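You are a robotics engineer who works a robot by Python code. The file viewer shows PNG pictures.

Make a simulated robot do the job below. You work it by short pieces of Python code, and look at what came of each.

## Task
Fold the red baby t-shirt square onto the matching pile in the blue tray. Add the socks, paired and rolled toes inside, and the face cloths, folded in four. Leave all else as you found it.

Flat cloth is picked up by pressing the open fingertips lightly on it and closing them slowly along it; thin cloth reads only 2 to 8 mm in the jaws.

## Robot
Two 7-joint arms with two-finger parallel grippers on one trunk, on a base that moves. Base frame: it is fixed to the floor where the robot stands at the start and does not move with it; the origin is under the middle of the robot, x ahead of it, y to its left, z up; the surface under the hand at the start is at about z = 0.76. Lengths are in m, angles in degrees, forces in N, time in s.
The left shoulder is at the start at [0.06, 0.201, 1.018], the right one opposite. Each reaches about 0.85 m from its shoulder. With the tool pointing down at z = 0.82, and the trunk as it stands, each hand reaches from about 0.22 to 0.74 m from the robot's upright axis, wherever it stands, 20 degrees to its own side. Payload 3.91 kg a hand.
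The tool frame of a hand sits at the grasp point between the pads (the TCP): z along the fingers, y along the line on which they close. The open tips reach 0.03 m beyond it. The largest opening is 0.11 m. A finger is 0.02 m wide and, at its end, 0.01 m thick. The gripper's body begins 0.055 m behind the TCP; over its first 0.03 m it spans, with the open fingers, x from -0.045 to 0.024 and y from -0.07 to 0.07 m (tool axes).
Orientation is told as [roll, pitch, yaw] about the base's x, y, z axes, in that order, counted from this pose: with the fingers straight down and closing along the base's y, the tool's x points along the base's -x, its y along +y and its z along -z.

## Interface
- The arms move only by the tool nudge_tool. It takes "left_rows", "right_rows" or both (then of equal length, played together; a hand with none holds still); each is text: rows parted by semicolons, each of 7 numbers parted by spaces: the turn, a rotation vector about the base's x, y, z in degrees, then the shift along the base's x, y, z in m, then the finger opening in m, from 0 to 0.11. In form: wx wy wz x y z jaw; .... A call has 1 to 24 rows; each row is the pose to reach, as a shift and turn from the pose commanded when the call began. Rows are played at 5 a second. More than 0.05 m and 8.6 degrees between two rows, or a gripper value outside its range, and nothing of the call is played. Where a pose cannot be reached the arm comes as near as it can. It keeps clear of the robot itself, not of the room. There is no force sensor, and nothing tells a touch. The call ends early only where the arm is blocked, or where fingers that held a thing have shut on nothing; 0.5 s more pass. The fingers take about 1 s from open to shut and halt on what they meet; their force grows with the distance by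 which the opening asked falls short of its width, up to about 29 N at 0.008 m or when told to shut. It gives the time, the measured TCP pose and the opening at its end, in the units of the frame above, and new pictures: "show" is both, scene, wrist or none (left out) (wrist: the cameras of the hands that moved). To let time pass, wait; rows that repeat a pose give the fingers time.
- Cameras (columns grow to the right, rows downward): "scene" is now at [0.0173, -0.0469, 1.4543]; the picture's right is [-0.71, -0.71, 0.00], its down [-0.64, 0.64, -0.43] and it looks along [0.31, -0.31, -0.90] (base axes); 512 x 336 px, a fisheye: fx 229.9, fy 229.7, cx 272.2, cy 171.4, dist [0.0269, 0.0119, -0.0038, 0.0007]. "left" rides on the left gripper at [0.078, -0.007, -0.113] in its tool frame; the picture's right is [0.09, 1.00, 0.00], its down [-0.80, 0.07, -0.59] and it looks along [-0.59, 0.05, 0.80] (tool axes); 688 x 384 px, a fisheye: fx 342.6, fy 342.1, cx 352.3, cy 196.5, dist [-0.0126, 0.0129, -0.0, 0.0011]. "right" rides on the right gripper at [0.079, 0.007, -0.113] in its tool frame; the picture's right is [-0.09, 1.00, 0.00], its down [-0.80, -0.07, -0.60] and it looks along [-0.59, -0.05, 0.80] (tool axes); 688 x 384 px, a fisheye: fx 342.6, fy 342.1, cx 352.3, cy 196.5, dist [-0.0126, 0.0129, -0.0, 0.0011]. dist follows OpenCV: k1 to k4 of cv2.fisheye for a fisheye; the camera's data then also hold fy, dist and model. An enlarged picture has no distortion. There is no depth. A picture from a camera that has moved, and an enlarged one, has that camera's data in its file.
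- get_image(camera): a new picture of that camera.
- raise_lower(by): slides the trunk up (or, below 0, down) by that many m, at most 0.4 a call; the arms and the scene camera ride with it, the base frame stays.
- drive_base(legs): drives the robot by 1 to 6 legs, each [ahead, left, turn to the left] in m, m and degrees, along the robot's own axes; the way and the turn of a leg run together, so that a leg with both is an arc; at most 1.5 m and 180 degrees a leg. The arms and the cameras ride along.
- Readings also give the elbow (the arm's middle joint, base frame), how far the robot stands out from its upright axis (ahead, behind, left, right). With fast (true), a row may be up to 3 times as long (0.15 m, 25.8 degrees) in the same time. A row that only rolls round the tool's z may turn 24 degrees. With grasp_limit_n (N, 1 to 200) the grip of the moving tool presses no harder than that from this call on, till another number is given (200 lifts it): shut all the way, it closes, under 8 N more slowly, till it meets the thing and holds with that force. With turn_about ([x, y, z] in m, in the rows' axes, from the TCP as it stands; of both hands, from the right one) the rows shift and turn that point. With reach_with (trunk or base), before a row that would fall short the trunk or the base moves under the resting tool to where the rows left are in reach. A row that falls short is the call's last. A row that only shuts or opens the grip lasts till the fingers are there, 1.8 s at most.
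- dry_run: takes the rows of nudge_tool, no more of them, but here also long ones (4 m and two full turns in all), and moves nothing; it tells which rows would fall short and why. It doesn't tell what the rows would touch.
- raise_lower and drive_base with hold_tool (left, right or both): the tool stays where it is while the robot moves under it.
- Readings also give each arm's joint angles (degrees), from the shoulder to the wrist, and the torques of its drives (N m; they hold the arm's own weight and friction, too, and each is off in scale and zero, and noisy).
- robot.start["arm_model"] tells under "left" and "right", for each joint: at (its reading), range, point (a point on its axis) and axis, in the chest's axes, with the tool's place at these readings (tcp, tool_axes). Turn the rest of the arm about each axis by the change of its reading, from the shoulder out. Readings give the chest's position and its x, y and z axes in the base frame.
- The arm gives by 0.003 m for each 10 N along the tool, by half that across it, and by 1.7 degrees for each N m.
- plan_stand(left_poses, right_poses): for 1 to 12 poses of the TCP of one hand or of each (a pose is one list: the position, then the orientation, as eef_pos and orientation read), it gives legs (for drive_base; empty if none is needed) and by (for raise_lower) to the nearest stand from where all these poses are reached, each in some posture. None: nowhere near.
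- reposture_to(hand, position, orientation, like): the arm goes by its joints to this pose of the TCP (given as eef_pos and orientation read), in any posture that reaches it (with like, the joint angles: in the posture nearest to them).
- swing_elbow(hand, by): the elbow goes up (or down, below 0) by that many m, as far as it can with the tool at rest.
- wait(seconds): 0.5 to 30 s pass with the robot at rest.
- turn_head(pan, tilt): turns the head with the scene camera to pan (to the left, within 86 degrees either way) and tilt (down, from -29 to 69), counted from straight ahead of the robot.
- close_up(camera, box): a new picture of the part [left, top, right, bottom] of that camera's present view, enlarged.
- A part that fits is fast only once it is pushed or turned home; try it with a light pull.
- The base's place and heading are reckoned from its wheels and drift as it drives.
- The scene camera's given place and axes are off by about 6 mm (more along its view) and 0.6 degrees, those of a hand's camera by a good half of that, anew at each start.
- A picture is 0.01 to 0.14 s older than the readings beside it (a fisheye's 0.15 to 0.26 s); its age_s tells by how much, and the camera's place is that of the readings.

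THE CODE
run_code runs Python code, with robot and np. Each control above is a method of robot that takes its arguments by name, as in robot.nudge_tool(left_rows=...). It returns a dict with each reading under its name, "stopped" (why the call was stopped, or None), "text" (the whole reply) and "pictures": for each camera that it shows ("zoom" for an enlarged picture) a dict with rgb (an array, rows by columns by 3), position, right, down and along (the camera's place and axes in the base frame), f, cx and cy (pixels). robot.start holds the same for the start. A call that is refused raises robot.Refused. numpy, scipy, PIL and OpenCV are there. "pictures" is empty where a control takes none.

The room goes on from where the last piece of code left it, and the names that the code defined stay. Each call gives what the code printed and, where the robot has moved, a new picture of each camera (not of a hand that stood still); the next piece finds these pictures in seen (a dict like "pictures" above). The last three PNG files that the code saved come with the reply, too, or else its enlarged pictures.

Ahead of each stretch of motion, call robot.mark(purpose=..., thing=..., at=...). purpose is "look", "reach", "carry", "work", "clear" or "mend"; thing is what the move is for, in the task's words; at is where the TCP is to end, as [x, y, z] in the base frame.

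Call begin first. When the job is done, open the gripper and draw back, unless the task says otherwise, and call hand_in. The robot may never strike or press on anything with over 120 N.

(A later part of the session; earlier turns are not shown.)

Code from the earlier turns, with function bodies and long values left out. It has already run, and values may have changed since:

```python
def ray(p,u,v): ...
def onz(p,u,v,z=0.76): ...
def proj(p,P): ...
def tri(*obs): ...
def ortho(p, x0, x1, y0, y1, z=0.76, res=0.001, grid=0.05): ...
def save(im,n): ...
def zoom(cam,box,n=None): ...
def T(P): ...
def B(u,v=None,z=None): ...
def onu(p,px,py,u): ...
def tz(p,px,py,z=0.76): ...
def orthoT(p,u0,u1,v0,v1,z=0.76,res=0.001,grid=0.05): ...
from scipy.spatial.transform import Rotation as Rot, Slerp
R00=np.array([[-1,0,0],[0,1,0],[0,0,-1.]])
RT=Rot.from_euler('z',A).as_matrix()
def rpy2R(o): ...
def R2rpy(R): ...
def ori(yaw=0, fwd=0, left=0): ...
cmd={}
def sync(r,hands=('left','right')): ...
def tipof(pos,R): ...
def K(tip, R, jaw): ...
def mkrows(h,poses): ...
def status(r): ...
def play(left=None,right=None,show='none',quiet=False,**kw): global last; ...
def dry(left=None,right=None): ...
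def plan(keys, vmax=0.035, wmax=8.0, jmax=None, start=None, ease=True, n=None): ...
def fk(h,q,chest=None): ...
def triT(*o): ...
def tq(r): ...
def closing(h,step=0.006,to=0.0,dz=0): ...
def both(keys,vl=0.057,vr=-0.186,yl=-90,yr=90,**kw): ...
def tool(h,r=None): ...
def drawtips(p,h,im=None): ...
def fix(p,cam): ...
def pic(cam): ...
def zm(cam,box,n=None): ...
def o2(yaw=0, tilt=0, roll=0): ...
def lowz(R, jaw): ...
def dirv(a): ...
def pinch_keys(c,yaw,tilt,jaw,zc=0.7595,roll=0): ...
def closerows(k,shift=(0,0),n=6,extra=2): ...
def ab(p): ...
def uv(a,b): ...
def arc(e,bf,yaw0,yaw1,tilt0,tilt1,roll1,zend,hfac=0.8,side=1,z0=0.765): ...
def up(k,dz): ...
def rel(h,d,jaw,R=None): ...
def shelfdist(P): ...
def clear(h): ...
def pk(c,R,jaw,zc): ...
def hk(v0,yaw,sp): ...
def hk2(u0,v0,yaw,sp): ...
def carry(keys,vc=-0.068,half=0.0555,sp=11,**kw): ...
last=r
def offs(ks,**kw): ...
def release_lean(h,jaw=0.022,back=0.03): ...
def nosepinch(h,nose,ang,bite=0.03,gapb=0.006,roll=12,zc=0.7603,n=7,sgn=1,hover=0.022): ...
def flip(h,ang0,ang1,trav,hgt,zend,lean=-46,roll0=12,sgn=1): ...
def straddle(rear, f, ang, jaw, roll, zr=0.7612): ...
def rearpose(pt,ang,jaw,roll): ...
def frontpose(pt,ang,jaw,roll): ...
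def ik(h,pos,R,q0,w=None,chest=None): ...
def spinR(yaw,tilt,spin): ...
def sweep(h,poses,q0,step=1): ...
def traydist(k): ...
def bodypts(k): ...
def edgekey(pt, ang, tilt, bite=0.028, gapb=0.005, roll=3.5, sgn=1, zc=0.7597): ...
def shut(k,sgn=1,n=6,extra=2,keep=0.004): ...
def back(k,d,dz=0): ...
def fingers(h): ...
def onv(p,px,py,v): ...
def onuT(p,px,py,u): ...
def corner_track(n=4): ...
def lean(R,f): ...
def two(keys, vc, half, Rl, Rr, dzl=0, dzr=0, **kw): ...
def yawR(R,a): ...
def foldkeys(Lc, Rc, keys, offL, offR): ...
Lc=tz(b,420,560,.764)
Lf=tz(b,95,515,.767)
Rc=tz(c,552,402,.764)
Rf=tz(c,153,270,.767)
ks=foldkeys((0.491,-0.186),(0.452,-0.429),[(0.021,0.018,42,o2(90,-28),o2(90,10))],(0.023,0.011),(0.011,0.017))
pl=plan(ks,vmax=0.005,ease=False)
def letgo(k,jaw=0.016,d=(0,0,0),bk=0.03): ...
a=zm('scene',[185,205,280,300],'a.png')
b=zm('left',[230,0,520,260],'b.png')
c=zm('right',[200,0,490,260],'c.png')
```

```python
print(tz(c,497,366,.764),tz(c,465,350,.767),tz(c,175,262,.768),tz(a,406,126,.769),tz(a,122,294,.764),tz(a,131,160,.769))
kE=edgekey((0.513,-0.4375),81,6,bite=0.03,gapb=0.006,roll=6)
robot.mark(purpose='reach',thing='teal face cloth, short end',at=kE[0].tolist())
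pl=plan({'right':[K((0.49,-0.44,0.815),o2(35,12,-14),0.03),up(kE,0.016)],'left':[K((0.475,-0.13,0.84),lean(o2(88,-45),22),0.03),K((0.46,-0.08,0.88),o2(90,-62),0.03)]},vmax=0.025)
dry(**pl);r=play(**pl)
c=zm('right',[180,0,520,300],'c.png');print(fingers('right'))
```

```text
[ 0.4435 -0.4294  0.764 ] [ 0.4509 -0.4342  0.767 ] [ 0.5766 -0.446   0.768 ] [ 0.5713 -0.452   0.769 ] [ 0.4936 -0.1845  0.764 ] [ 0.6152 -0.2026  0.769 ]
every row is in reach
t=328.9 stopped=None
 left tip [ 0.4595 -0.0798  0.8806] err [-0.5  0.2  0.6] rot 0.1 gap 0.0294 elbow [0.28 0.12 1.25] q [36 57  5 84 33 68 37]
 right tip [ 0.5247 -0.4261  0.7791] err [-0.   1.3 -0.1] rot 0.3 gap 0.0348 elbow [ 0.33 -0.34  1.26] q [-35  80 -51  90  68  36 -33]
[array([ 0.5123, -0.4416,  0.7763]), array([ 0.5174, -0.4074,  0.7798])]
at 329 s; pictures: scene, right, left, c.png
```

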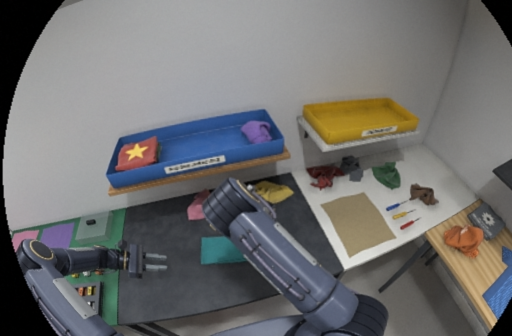

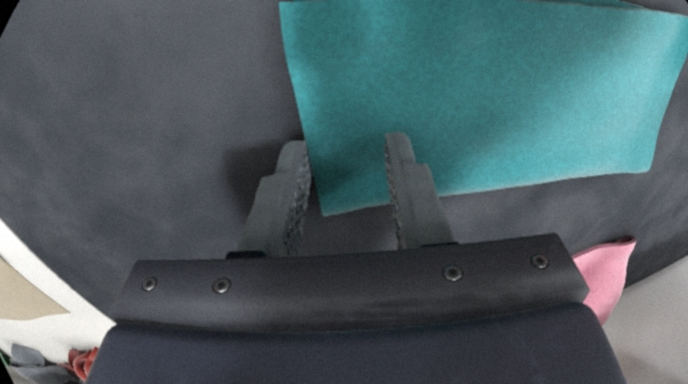

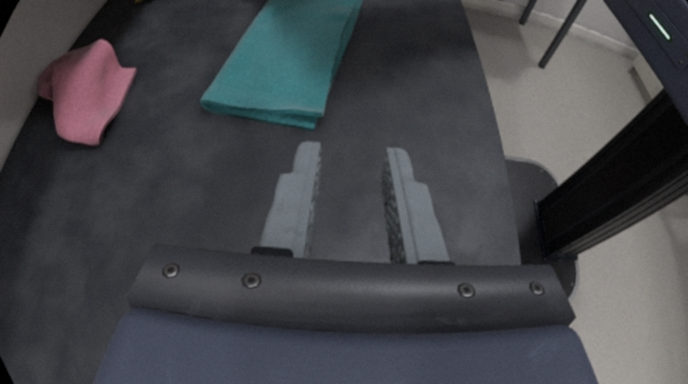

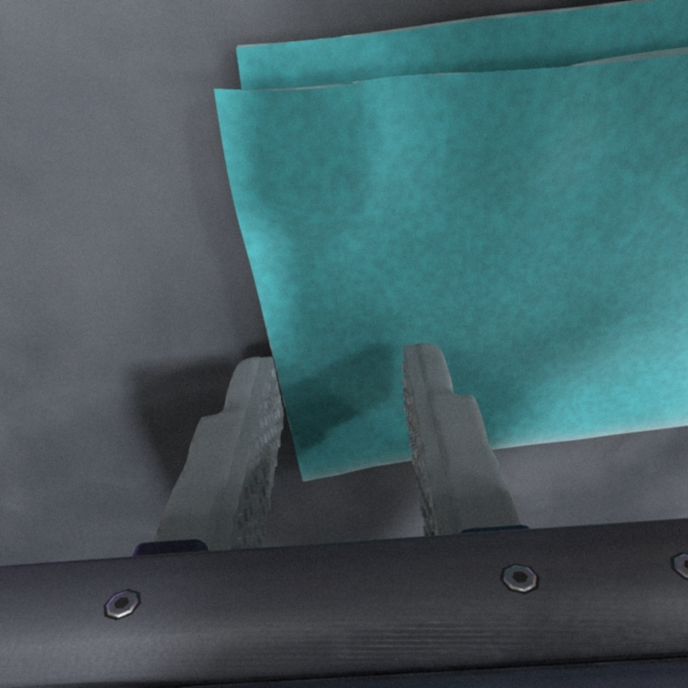

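```python
for n,p_ in dict(cb=(237,46),ct=(215,89),m1=(245,245),m2=(268,340),f=(303,480)).items(): print(n,[tz(c,*p_,z).round(4).tolist() for z in (.764,.7675)])
pr_=pic('right');print('far left',tz(pr_,651,171,.768))
```

```text
cb [[0.4446, -0.4275, 0.764], [0.4443, -0.4272, 0.7675]]
ct [[0.4507, -0.4351, 0.764], [0.4503, -0.4346, 0.7675]]
m1 [[0.4856, -0.4411, 0.764], [0.4843, -0.4405, 0.7675]]
m2 [[0.5148, -0.4448, 0.764], [0.5128, -0.4441, 0.7675]]
f [[0.5757, -0.452, 0.764], [0.5723, -0.4512, 0.7675]]
far left [ 0.6173 -0.1816  0.768 ]
at 329 s; pictures: none, as the robot has not moved
```

```python
kE=edgekey((0.4995,-0.4425),82,6,bite=0.031,gapb=0.005,roll=7)
rows=plan({'right':[up(kE,0.009),kE]},vmax=[0.009,0.005],ease=False)['right']+shut(kE,keep=0.006)
r=play(right=rows)
c=zm('right',[220,0,480,240],'c.png')
```

```text
t=331.4 stopped=None
 left tip [ 0.4595 -0.08    0.8806] err [-0.4 -0.   0.6] rot 0.1 gap 0.0294 elbow [0.28 0.12 1.25] q [36 57  5 84 33 68 37]
 right tip [ 0.5132 -0.4179  0.7664] err [0.5 1.3 1.2] rot 0.3 gap 0.0076 elbow [ 0.33 -0.35  1.26] q [-34  80 -47  91  71  33 -38]
at 331 s; pictures: scene, right, c.png
```

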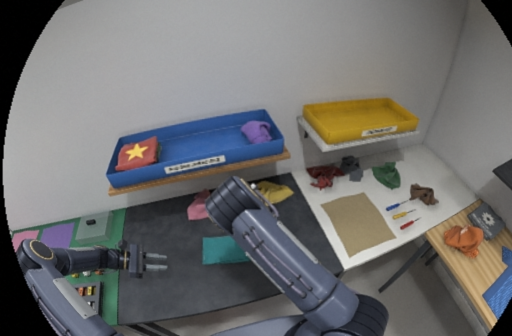

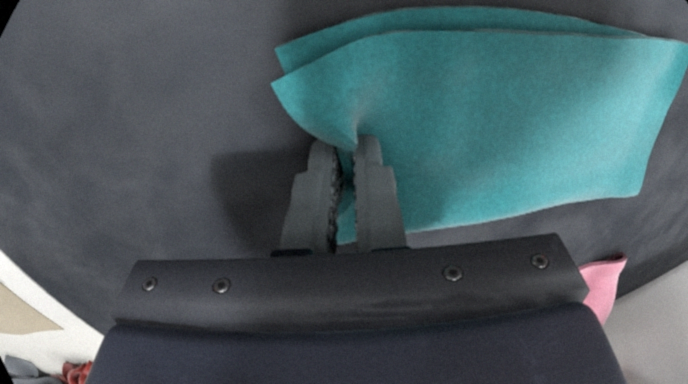

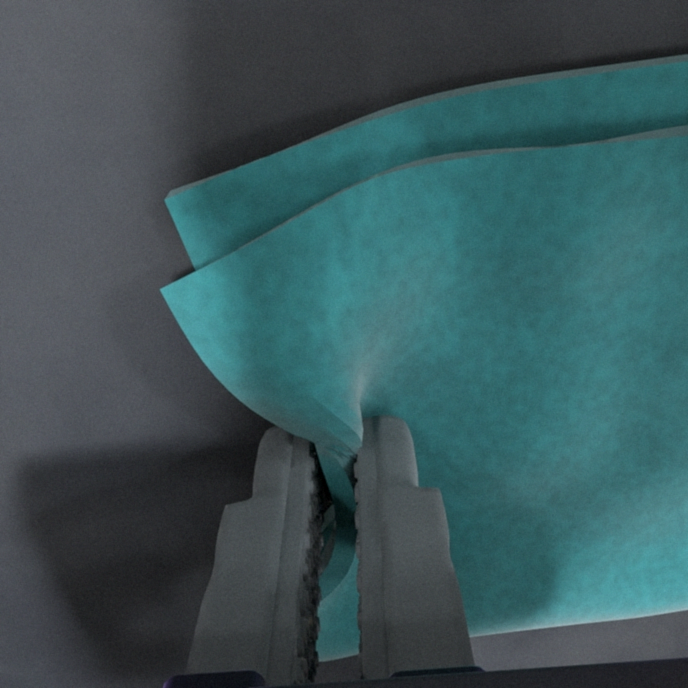

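```python
robot.mark(purpose='work',thing='teal face cloth: fold in four',at=B(0.54,-0.21,0.81).tolist())
t0=tipof(*cmd['right'][:2]);fD=dirv(81)
def flipkeys(t0,ang,seq,tilt=6,sgn=1):
    return [K((*(t0[:2]+s*dirv(ang)[:2]),0.7605+h),o2(ang-90*sgn,tilt,ro*sgn),0) for s,h,ro in seq]
ks=flipkeys(t0,81,[(0.008,0.028,0),(0.038,0.064,-12),(0.085,0.09,-25),(0.13,0.074,-38),(0.162,0.05,-46)],tilt=10)
pl=plan({'right':ks},vmax=0.015);dry(**pl)
r=play(**pl);print(clear('right'))
c=zm('right',[150,0,520,270],'c.png');b=zm('left',[170,0,400,170],'b.png')
```

```text
right hand would fall short: row 17 (row 17: joint 2, 4 at its end (1 is at the shoulder); short by 0.006 m and 1.0 degrees; the last pose is in reach with the trunk moved by -0.05 m; with reach_with the robot looks for a place from which the rows are in reach)
t=335.3 stopped=None
 left tip [ 0.4596 -0.0799  0.8806] err [-0.3  0.1  0.6] rot 0.1 gap 0.0294 elbow [0.29 0.12 1.25] q [36 57  5 84 33 68 37]
 right tip [ 0.5386 -0.2607  0.8131] err [ 0.3 -1.9  2.9] rot 0.9 gap 0.0070 elbow [ 0.3  -0.28  1.06] q [-36 117 -86   2  34 104  52]
0.146
at 336 s; pictures: scene, right, c.png, b.png
```

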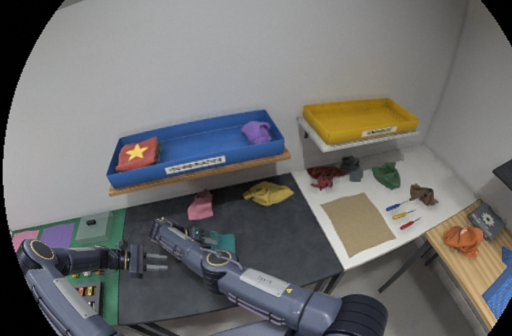

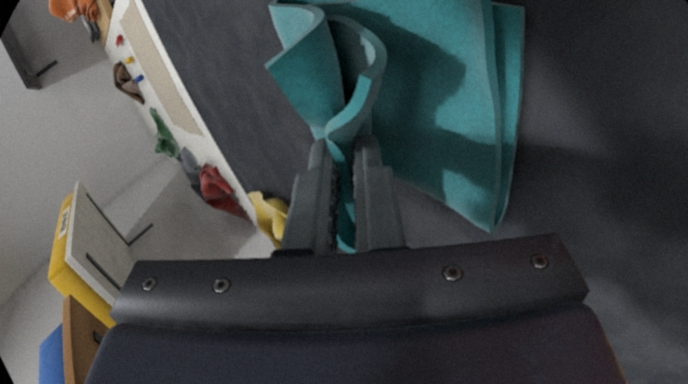

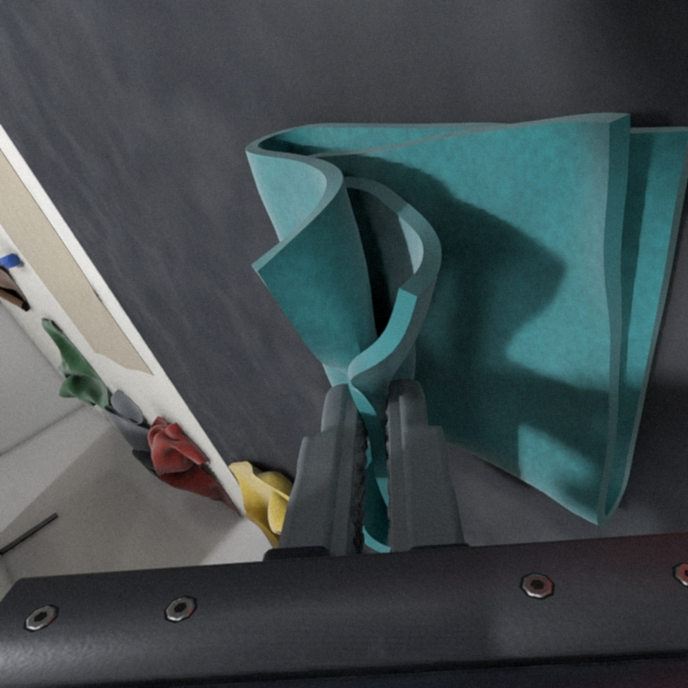

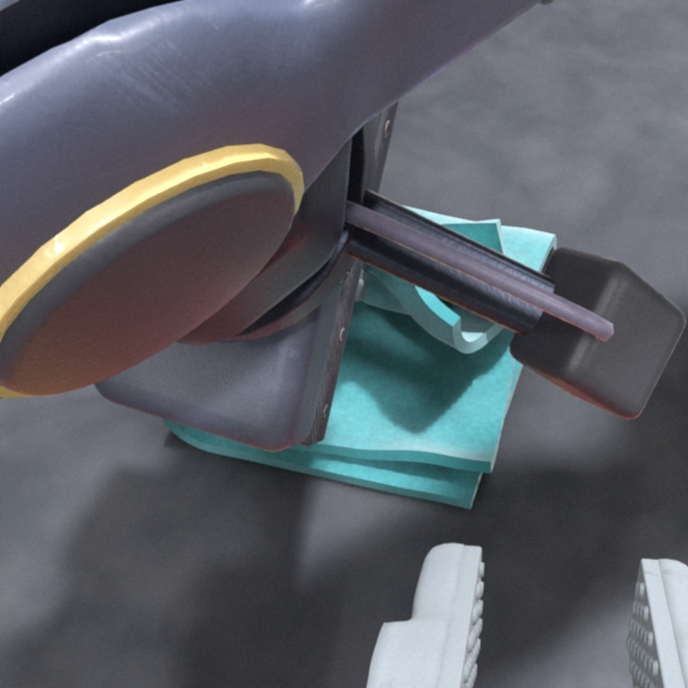

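```python
robot.mark(purpose='work',thing='teal face cloth: fold in four (base follows the fold)',at=list(last['right_eef_pos']))
r=robot.drive_base(legs=[[0,0.12,0]],hold_tool='right');last=r;sync(r);print(r['stopped']);status(r);print(T(np.array(r['chest position'])))
c=zm('right',[150,0,560,290],'c.png')
```

```text
None
t=339.0 stopped=None
 left tip [0.4616 0.0391 0.8804] err [0. 0. 0.] rot 0.0 gap 0.0294 elbow [0.29 0.24 1.25] q [36 57  5 84 33 68 37]
 right tip [ 0.5384 -0.2627  0.8138] err [0. 0. 0.] rot 0.0 gap 0.0070 elbow [ 0.25 -0.11  1.1 ] q [-52 112 -77  54  31  74  33]
[-0.0016 -0.1778  1.1383]
at 339 s; pictures: scene, left, c.png
```

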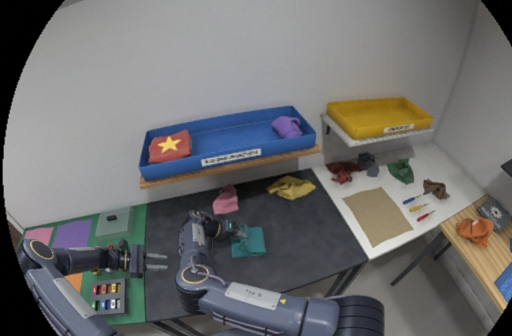

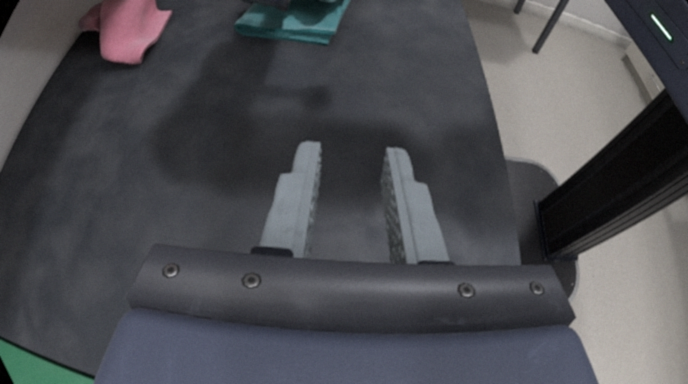

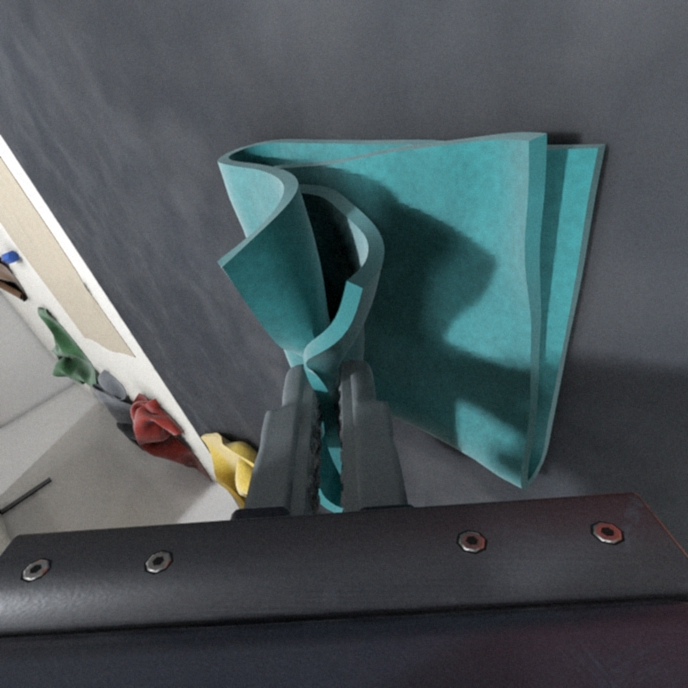

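```python
for n,p_,z in (('bn',(604,150),.764),('tn',(528,141),.768),('f',(522,487),.769),('fold2',(218,162),.77)): print(n,tz(c,*p_,z).round(4))
ks=[K((0.543,-0.236,0.80),o2(-9,10,-56),0),K((0.547,-0.213,0.792),o2(-9,10,-60),0)]
print([round(float(bodypts(k)[:,2].min()),3) for k in ks])
pl=plan({'right':ks},vmax=0.009,wmax=5);r=dry(**pl)
```

```text
bn [ 0.4894 -0.1906  0.764 ]
tn [ 0.4833 -0.2067  0.768 ]
f [ 0.6131 -0.2176  0.769 ]
fold2 [ 0.4632 -0.3495  0.77  ]
[0.785, 0.77]
right hand would fall short: row 6, 7, 8 (row 6: joint 2 at its end (1 is at the shoulder); short by 0.003 m and 1.0 degrees; the last pose is in reach with the trunk moved by -0.05 m; with reach_with the robot looks for a place from which the rows are in reach)
at 339 s; pictures: scene
```

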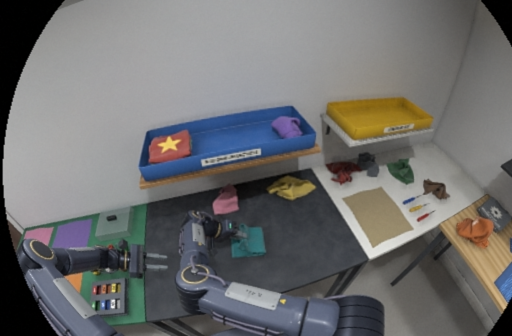

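```python
a=zm('scene',[218,212,278,272],'a.png');b=zm('left',[220,0,370,90],'b.png')
for ro,tl in ((-58,10),(-54,14),(-50,10)):
    ks=[K((0.541,-0.246,0.802),o2(-9,tl,ro+4),0),K((0.543,-0.232,0.792),o2(-9,tl,ro),0)]
    pl=plan({'right':ks},vmax=0.009,wmax=5);r=dry(**pl)
```

```text
every row is in reach
every row is in reach
every row is in reach
at 339 s; pictures: scene, a.png, b.png
```

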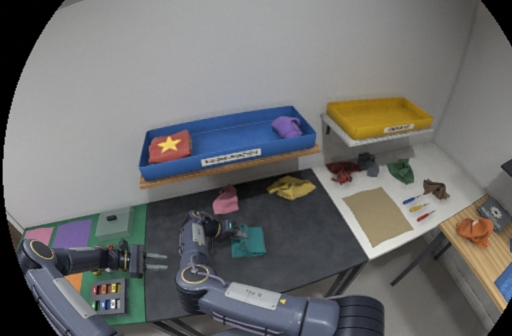

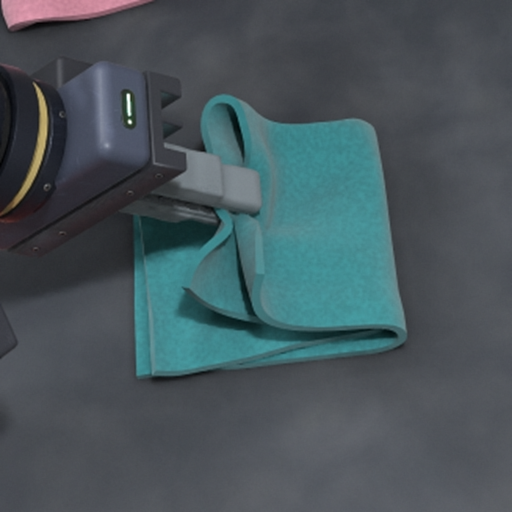

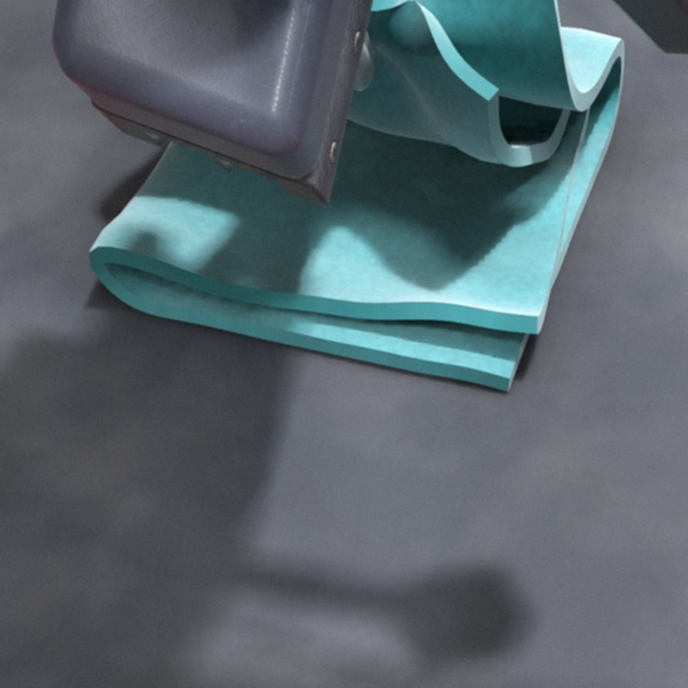

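```python
print([tz(a,*p_,z).round(3).tolist() for p_,z in (((137,376),.764),((135,215),.77),((405,337),.772),((372,125),.772))])
ks=[K((0.541,-0.243,0.802),o2(-9,12,-52),0),K((0.544,-0.224,0.791),o2(-9,12,-56),0)]
pl=plan({'right':ks},vmax=0.009,wmax=5);r=dry(**pl)
if 'every row' in r['text']:
    r=play(**pl)
    a=zm('scene',[213,212,273,272],'a.png');c=zm('right',[150,0,560,290],'c.png');b=zm('left',[220,0,370,90],'b.png')
```

```text
[[0.492, -0.193, 0.764], [0.578, -0.208, 0.77], [0.466, -0.326, 0.772], [0.591, -0.345, 0.772]]
every row is in reach
t=341.1 stopped=None
 left tip [0.4615 0.0392 0.8801] err [-0.1  0.1 -0.3] rot 0.1 gap 0.0294 elbow [0.29 0.24 1.25] q [36 58  5 84 33 68 37]
 right tip [ 0.5443 -0.2235  0.7905] err [ 0.2  0.4 -0.4] rot 0.4 gap 0.0070 elbow [ 0.29 -0.16  1.05] q [-37 118 -70  18  12  97  51]
at 341 s; pictures: scene, right, a.png, c.png, b.png
```

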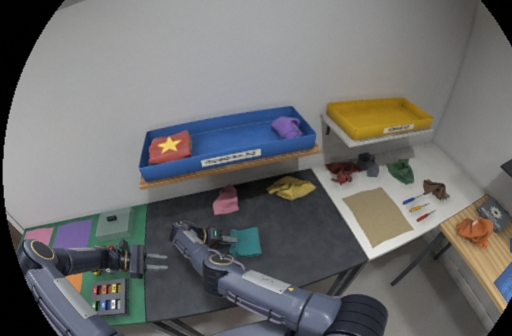

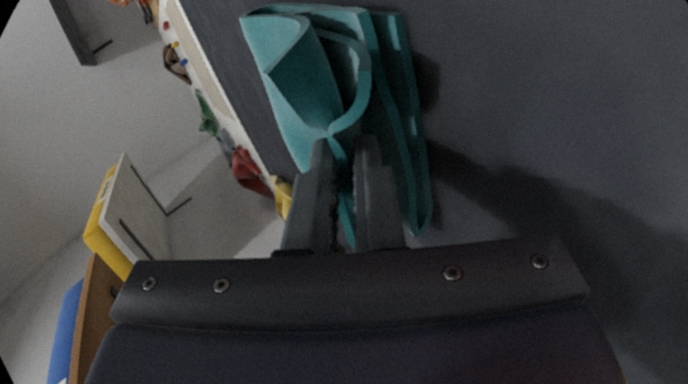

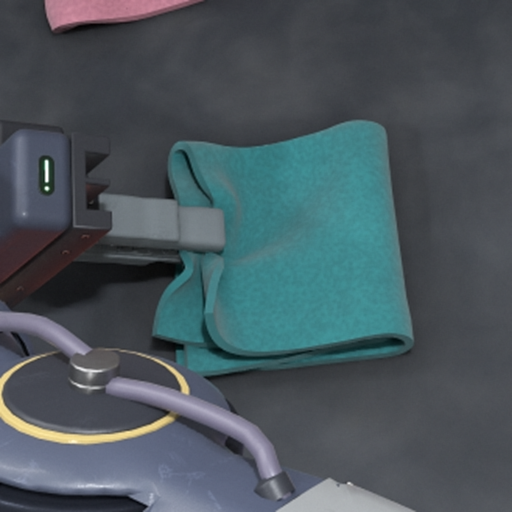

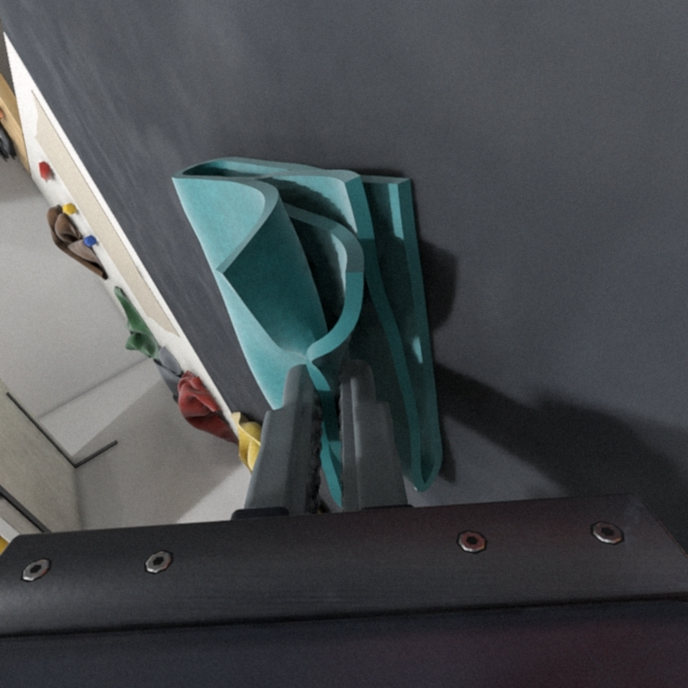

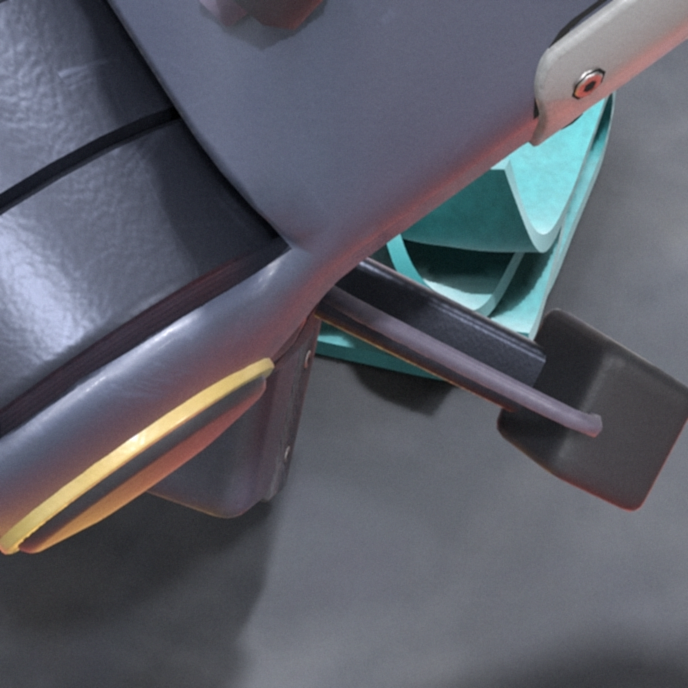

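```python
robot.mark(purpose='clear',thing='teal face cloth',at=B(0.53,-0.19,0.86).tolist())
k=cmd['right'];rows=letgo(k,jaw=0.018)[:2];t1=tipof(*rows[-1][:2])
rows+=plan({'right':[K(t1+[0,0.008,0.014],o2(-9,12,-50),0.018),K(t1+[-0.005,0.018,0.045],o2(-9,14,-25),0.026),K(t1+[-0.01,0.018,0.05],o2(-9,16,-8),0.036)]},start={'right':rows[-1]},vmax=[0.007,0.014,0.014],ease=False)['right']
r=dry(right=rows)
if 'every row' in r['text']:
    r=play(right=rows)
    a=zm('scene',[213,212,273,272],'a.png');c=zm('right',[130,0,480,260],'c.png');b=zm('left',[220,0,370,90],'b.png')
```

```text
every row is in reach
t=343.5 stopped=None
 left tip [0.4616 0.039  0.8805] err [ 0.  -0.1  0. ] rot 0.1 gap 0.0294 elbow [0.29 0.24 1.25] q [36 58  5 84 33 68 37]
 right tip [ 0.5319 -0.2094  0.8469] err [-0.3  0.3  0.2] rot 0.2 gap 0.0360 elbow [ 0.25 -0.15  1.29] q [-54  80 -49  87  29  31  20]
at 343 s; pictures: scene, right, a.png, c.png, b.png
```

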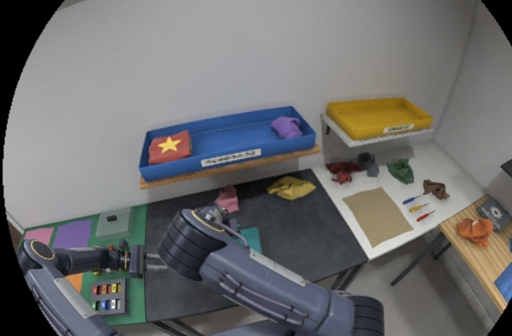

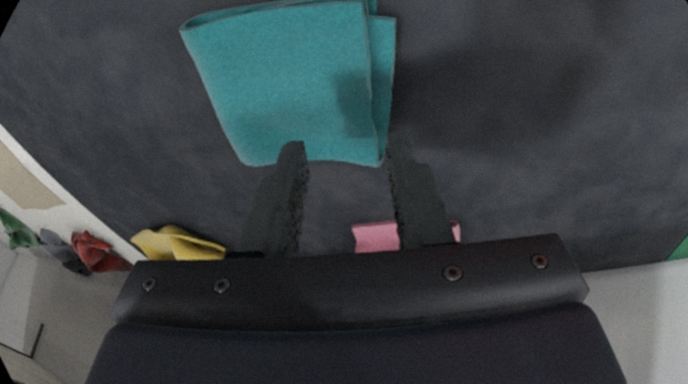

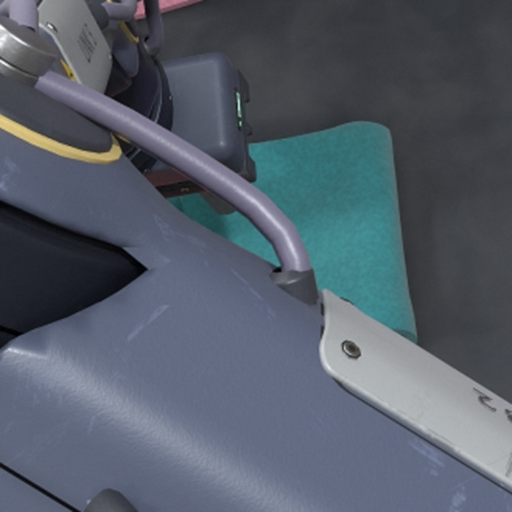

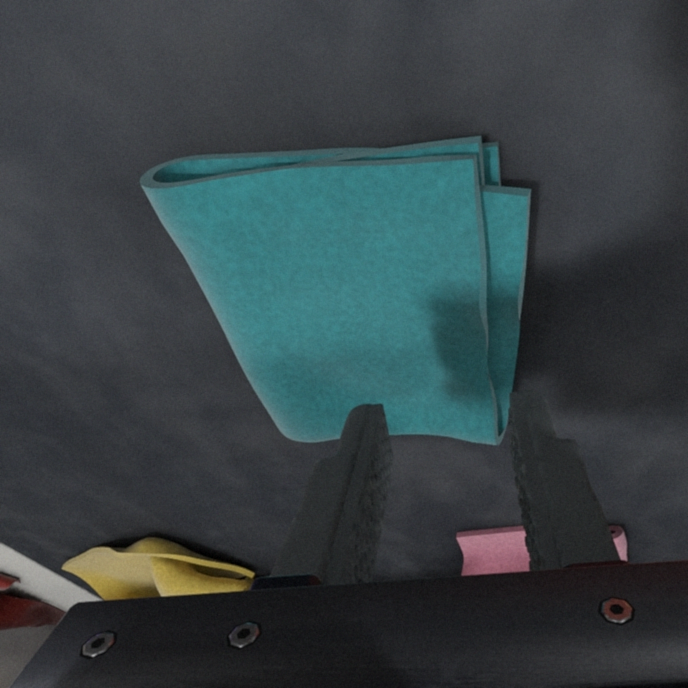

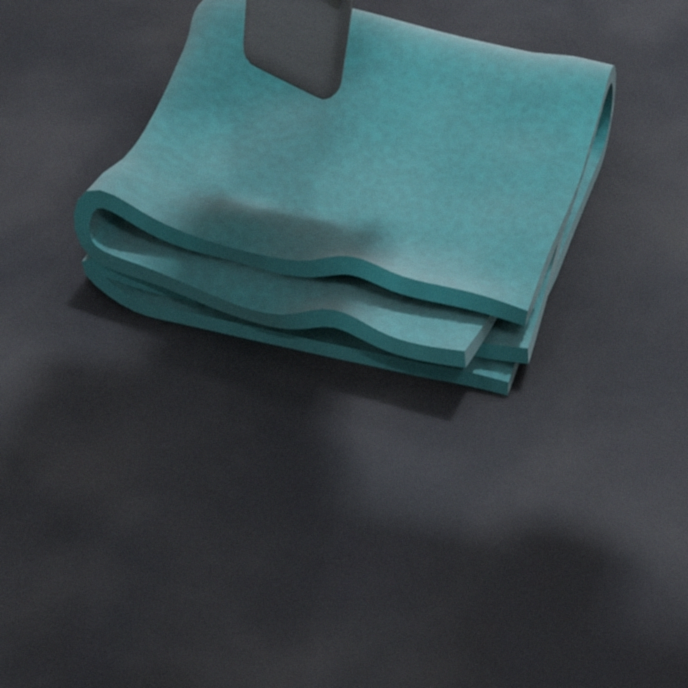

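```python
for n,pc,pb in (('1',(497,147),(513,380)),('2',(482,138),(529,349)),('3',(530,190),(466,350)),('4',(478,156),(529,309)),('fold2 near',(140,182),(613,66))):
    X,e=triT((c,*pc),(b,*pb));print(n,X.round(4),e)
print(tz(c,500,443,.782),tz(c,290,440,.78),tz(a,375,123,.78))
```

```text
1 [ 0.4887 -0.1898  0.7656] [0.0009, 0.0009]
2 [ 0.4838 -0.193   0.7727] [0.0019, 0.0019]
3 [ 0.4996 -0.1803  0.7802] [0.0021, 0.0021]
4 [ 0.4843 -0.1935  0.7843] [0.0017, 0.0017]
fold2 near [ 0.4658 -0.3091  0.7819] [0.0024, 0.0024]
[ 0.6122 -0.2148  0.782 ] [ 0.594  -0.3278  0.78  ] [ 0.5944 -0.3243  0.78  ]
at 343 s; pictures: none, as the robot has not moved
```

```python
def o3(yaw=0,tilt=0,ln=0): return RT@Rot.from_euler('ZXY',[yaw,ln,-tilt],degrees=True).as_matrix()@R00
def edgekey3(pt,ang,tilt,bite=0.028,gapb=0.005,ln=3.5,sgn=1,zc=0.7597):
    f=dirv(ang)[:2]; jaw=(bite+gapb)/np.cos(np.radians(ln)); yaw=ang-90*sgn
    R=o3(yaw,tilt,ln*sgn); c=np.array(pt)+f*(bite-gapb)/2+dirv(yaw)[:2]*0.01*np.cos(np.radians(tilt))*(abs(tilt)>8)*np.sign(tilt)
    return pk(c,R,jaw,zc)
kN=edgekey3((0.524,-0.3175),82.4,28,bite=0.034,gapb=0.007,ln=19,zc=0.7605)
def corners(k):
    p,R,j=k;return [T(p+R@np.array([0.01,s*j/2,0.03])).round(4).tolist() for s in(-1,1)]
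print(corners(kN))
robot.mark(purpose='reach',thing='folded teal face cloth',at=kN[0].tolist())
pl=plan({'right':[K((0.53,-0.275,0.83),o3(-8,24,10),0.043),up(kN,0.028)]},vmax=[0.025,0.018]);r=dry(**pl)
r=play(**pl)
c=zm('right',[200,0,540,260],'c.png')
```

```text
[[0.5233, -0.3229, 0.7625], [0.5287, -0.2823, 0.7766]]
every row is in reach
t=345.2 stopped=None
 left tip [0.4616 0.0387 0.8805] err [-0.  -0.4  0.1] rot 0.0 gap 0.0294 elbow [0.29 0.24 1.25] q [36 58  5 84 33 68 37]
 right tip [ 0.5349 -0.3058  0.8019] err [ 0.4 -0.6 -0.1] rot 0.2 gap 0.0432 elbow [ 0.35 -0.47  1.28] q [  5  61   1 107   8 -19  -7]
at 345 s; pictures: scene, right, c.png
```

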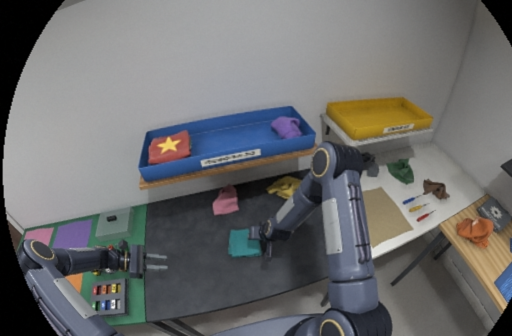

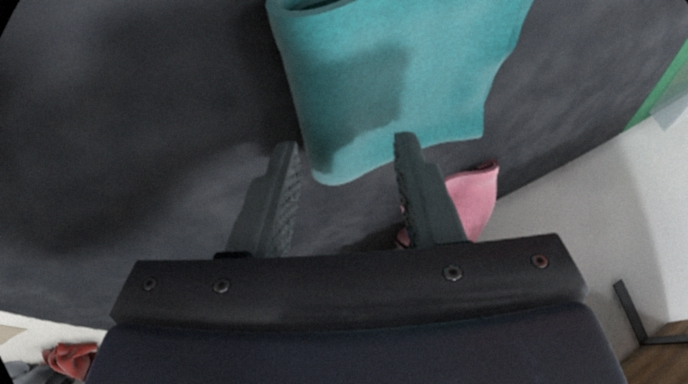

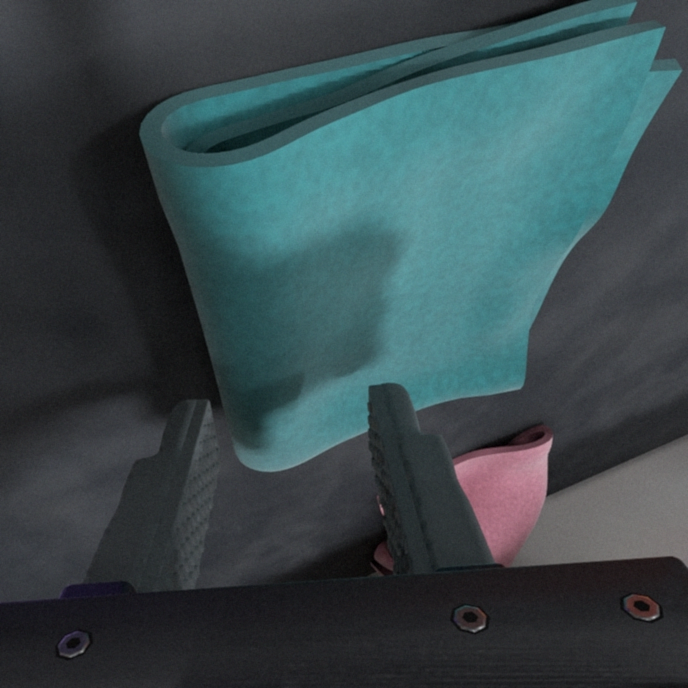

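```python
E=np.array([tz(c,*p_,.771) for p_ in ((140,132),(185,275),(215,385),(236,455))]);print(E.round(4))
vN=np.interp(0.526,E[:,0],E[:,1]);print(vN)
kN=edgekey3((0.524,vN),82.4,28,bite=0.034,gapb=0.007,ln=18,zc=0.7595);print(corners(kN))
rows=plan({'right':[up(kN,0.012),kN]},vmax=[0.01,0.006],ease=False)['right']+shut(kN,keep=0.009,n=7)
r=play(right=rows)
c=zm('right',[200,0,540,260],'c.png');b=zm('left',[220,0,370,90],'b.png')
```

```text
[[ 0.4631 -0.3099  0.771 ]
 [ 0.499  -0.3154  0.771 ]
 [ 0.5443 -0.3237  0.771 ]
 [ 0.5907 -0.3315  0.771 ]]
-0.3203562080219715
[[0.5233, -0.3259, 0.7614], [0.5287, -0.2852, 0.7747]]
t=347.9 stopped=None
 left tip [0.4616 0.0387 0.8804] err [-0.  -0.4  0. ] rot 0.0 gap 0.0294 elbow [0.29 0.24 1.25] q [36 58  5 84 33 68 37]
 right tip [ 0.536  -0.2975  0.7779] err [-0.1 -1.2  1.5] rot 0.2 gap 0.0088 elbow [ 0.36 -0.45  1.27] q [  4  65   0 104   9 -20  -7]
at 348 s; pictures: scene, right, c.png, b.png
```

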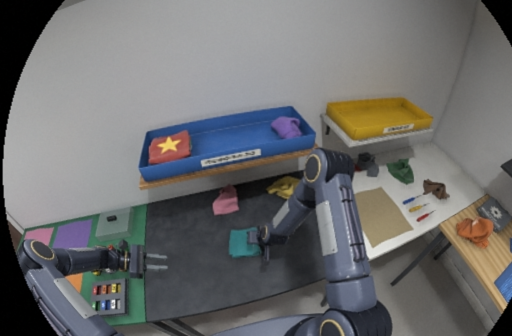

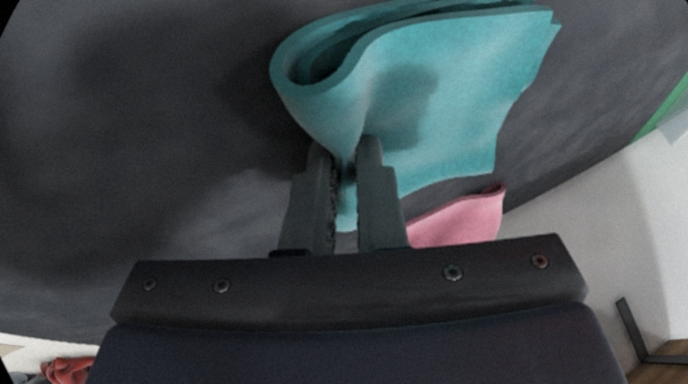

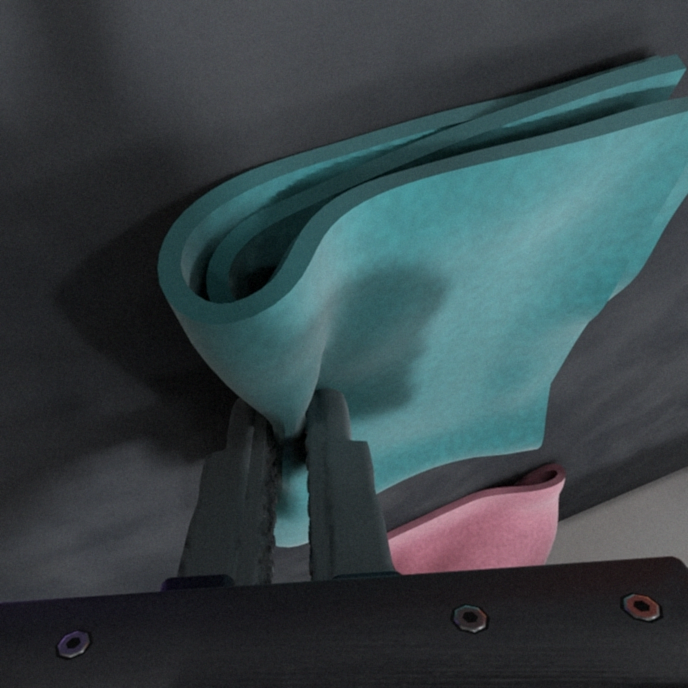

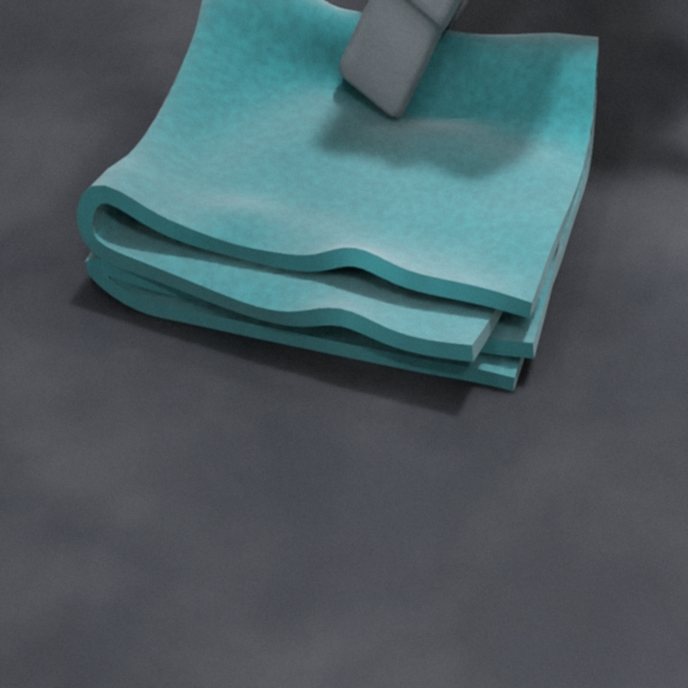

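```python
robot.mark(purpose='carry',thing='folded teal face cloth to the blue tray',at=B(0.74,-0.30,1.15).tolist())
ks=[K((0.538,-0.285,0.81),o3(-7,28,16),0),K((0.535,-0.26,0.865),o3(-5,28,10),0),K((0.51,-0.25,0.92),o3(-2,28,6),0)]
pl=plan({'right':ks},vmax=[0.012,0.016,0.02]);r=play(**pl)
b=zm('left',[200,0,420,120],'b.png');c=zm('right',[200,0,540,260],'c.png');a=zm('scene',[205,205,280,280],'a.png')
```

```text
t=350.6 stopped=None
 left tip [0.4617 0.039  0.8804] err [ 0.1 -0.2  0. ] rot 0.1 gap 0.0294 elbow [0.29 0.24 1.25] q [36 58  5 84 33 68 37]
 right tip [ 0.5098 -0.2502  0.9198] err [-0.1 -0.3 -0.1] rot 0.3 gap 0.0086 elbow [ 0.25 -0.3   1.4 ] q [-41  50 -31 113  31   0  -8]
at 351 s; pictures: scene, right, b.png, c.png, a.png
```

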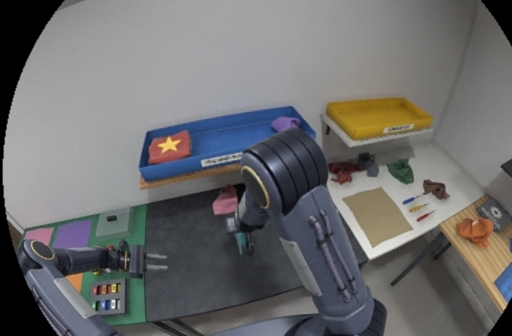

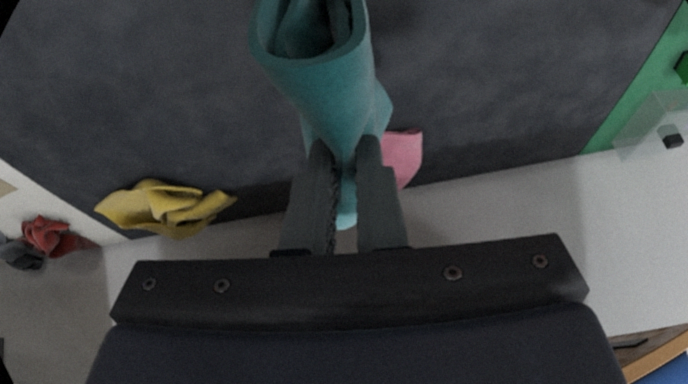

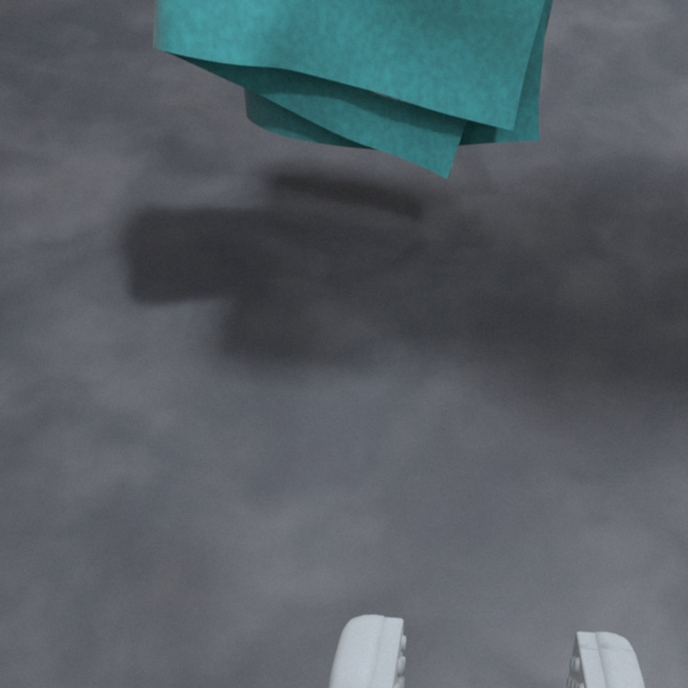

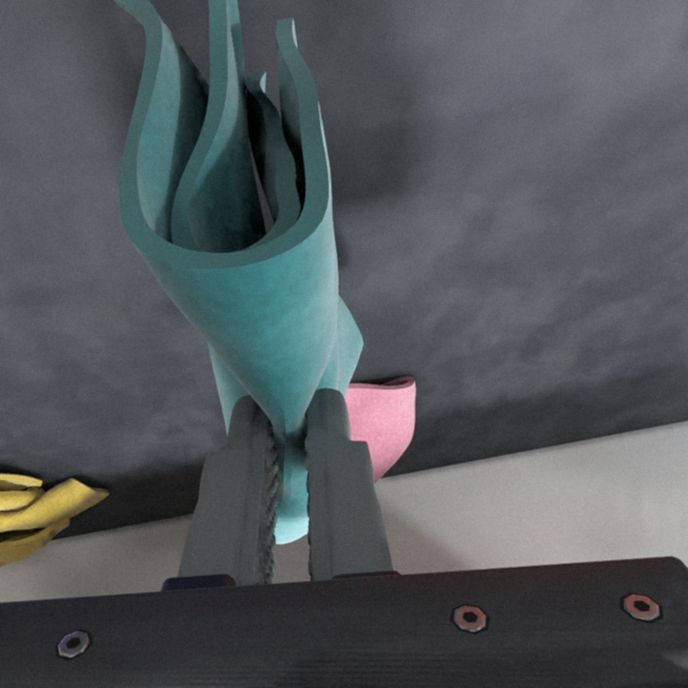

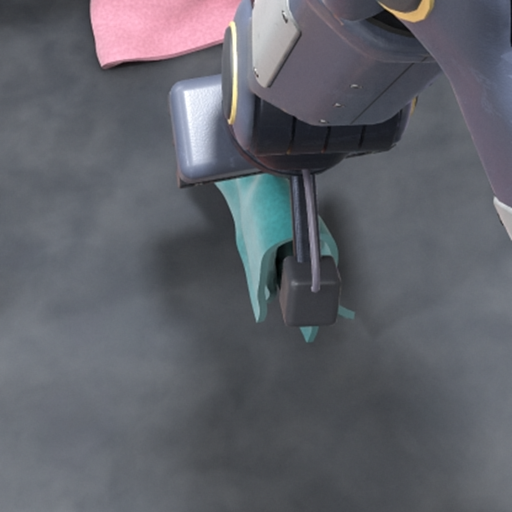

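```python
ks=[K((0.49,-0.245,1.12),o3(0,26,12),0),K((0.55,-0.24,1.285),o3(0,32,22),0),K((0.68,-0.23,1.305),o3(0,40,32),0),K((0.748,-0.225,1.255),o3(0,35,38),0),K((0.752,-0.238,1.212),o3(0,32,40),0),K((0.752,-0.275,1.175),o3(0,30,41),0),K((0.752,-0.315,1.148),o3(0,29,42),0),K((0.752,-0.342,1.137),o3(0,28,42),0)]
for k in ks[3:]: print(ik('right',k[0],k[1],[-20,60,-20,40,10,60,10]),{n:float(v) for n,v in traydist(k).items()})
pl=plan({'right':ks},vmax=[0.04,0.04,0.035,0.028,0.018,0.014,0.012,0.012]);print(len(pl['right']));r=dry(**pl)
```

```text
(array([-17.,  51., -12.,  36.,  20.,  57.,  12.]), np.float64(0.0)) {'front': 0.088, 'right': 0.246, 'back': 0.182, 'floor': 0.151, 'wall': 0.159}
(array([-12.,  52.,  -9.,  38.,  24.,  56.,   7.]), np.float64(0.0)) {'front': 0.05, 'right': 0.206, 'back': 0.148, 'floor': 0.107, 'wall': 0.15}
(array([-6., 53., -7., 41., 26., 56.,  0.]), np.float64(0.0)) {'front': 0.026, 'right': 0.154, 'back': 0.13, 'floor': 0.071, 'wall': 0.147}
(array([-1., 54., -5., 41., 28., 58., -5.]), np.float64(0.0)) {'front': 0.014, 'right': 0.104, 'back': 0.125, 'floor': 0.043, 'wall': 0.145}
(array([ 3., 55., -4., 39., 29., 61., -7.]), np.float64(0.0)) {'front': 0.006, 'right': 0.074, 'back': 0.123, 'floor': 0.033, 'wall': 0.143}
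31
every row is in reach
at 353 s; pictures: scene
```

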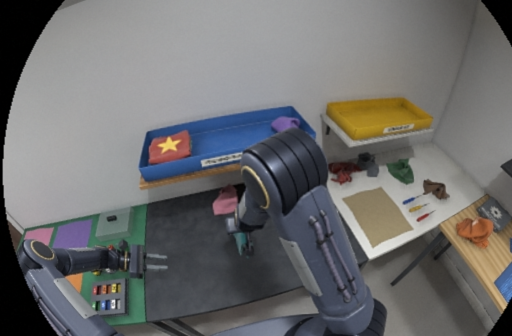

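```python
ks=ks[:3]+[K((0.755,-0.225,1.255),o3(0,36,38),0),K((0.763,-0.238,1.212),o3(0,33,40),0),K((0.766,-0.275,1.175),o3(0,31,41),0),K((0.767,-0.315,1.148),o3(0,29,42),0),K((0.767,-0.342,1.137),o3(0,28,42),0)]
print([float(traydist(k)['front']) for k in ks[3:]])
pl=plan({'right':ks},vmax=[0.04,0.04,0.035,0.028,0.018,0.014,0.012,0.012]);r=dry(**pl)
if 'every row' in r['text']:
    r=play(**pl)
    c=zm('right',[200,0,600,280],'c.png');a=zm('scene',[185,105,265,185],'a.png')
```

```text
[0.089, 0.055, 0.036, 0.023, 0.015]
every row is in reach
t=359.9 stopped=None
 left tip [0.4616 0.0387 0.8805] err [-0.  -0.4  0.1] rot 0.0 gap 0.0294 elbow [0.29 0.24 1.25] q [36 57  5 84 33 68 37]
 right tip [ 0.7675 -0.3427  1.1371] err [ 0.5 -0.7  0.1] rot 0.1 gap 0.0084 elbow [ 0.35 -0.42  1.3 ] q [ -5  61 -34  31  56  69 -11]
at 360 s; pictures: scene, right, c.png, a.png
```

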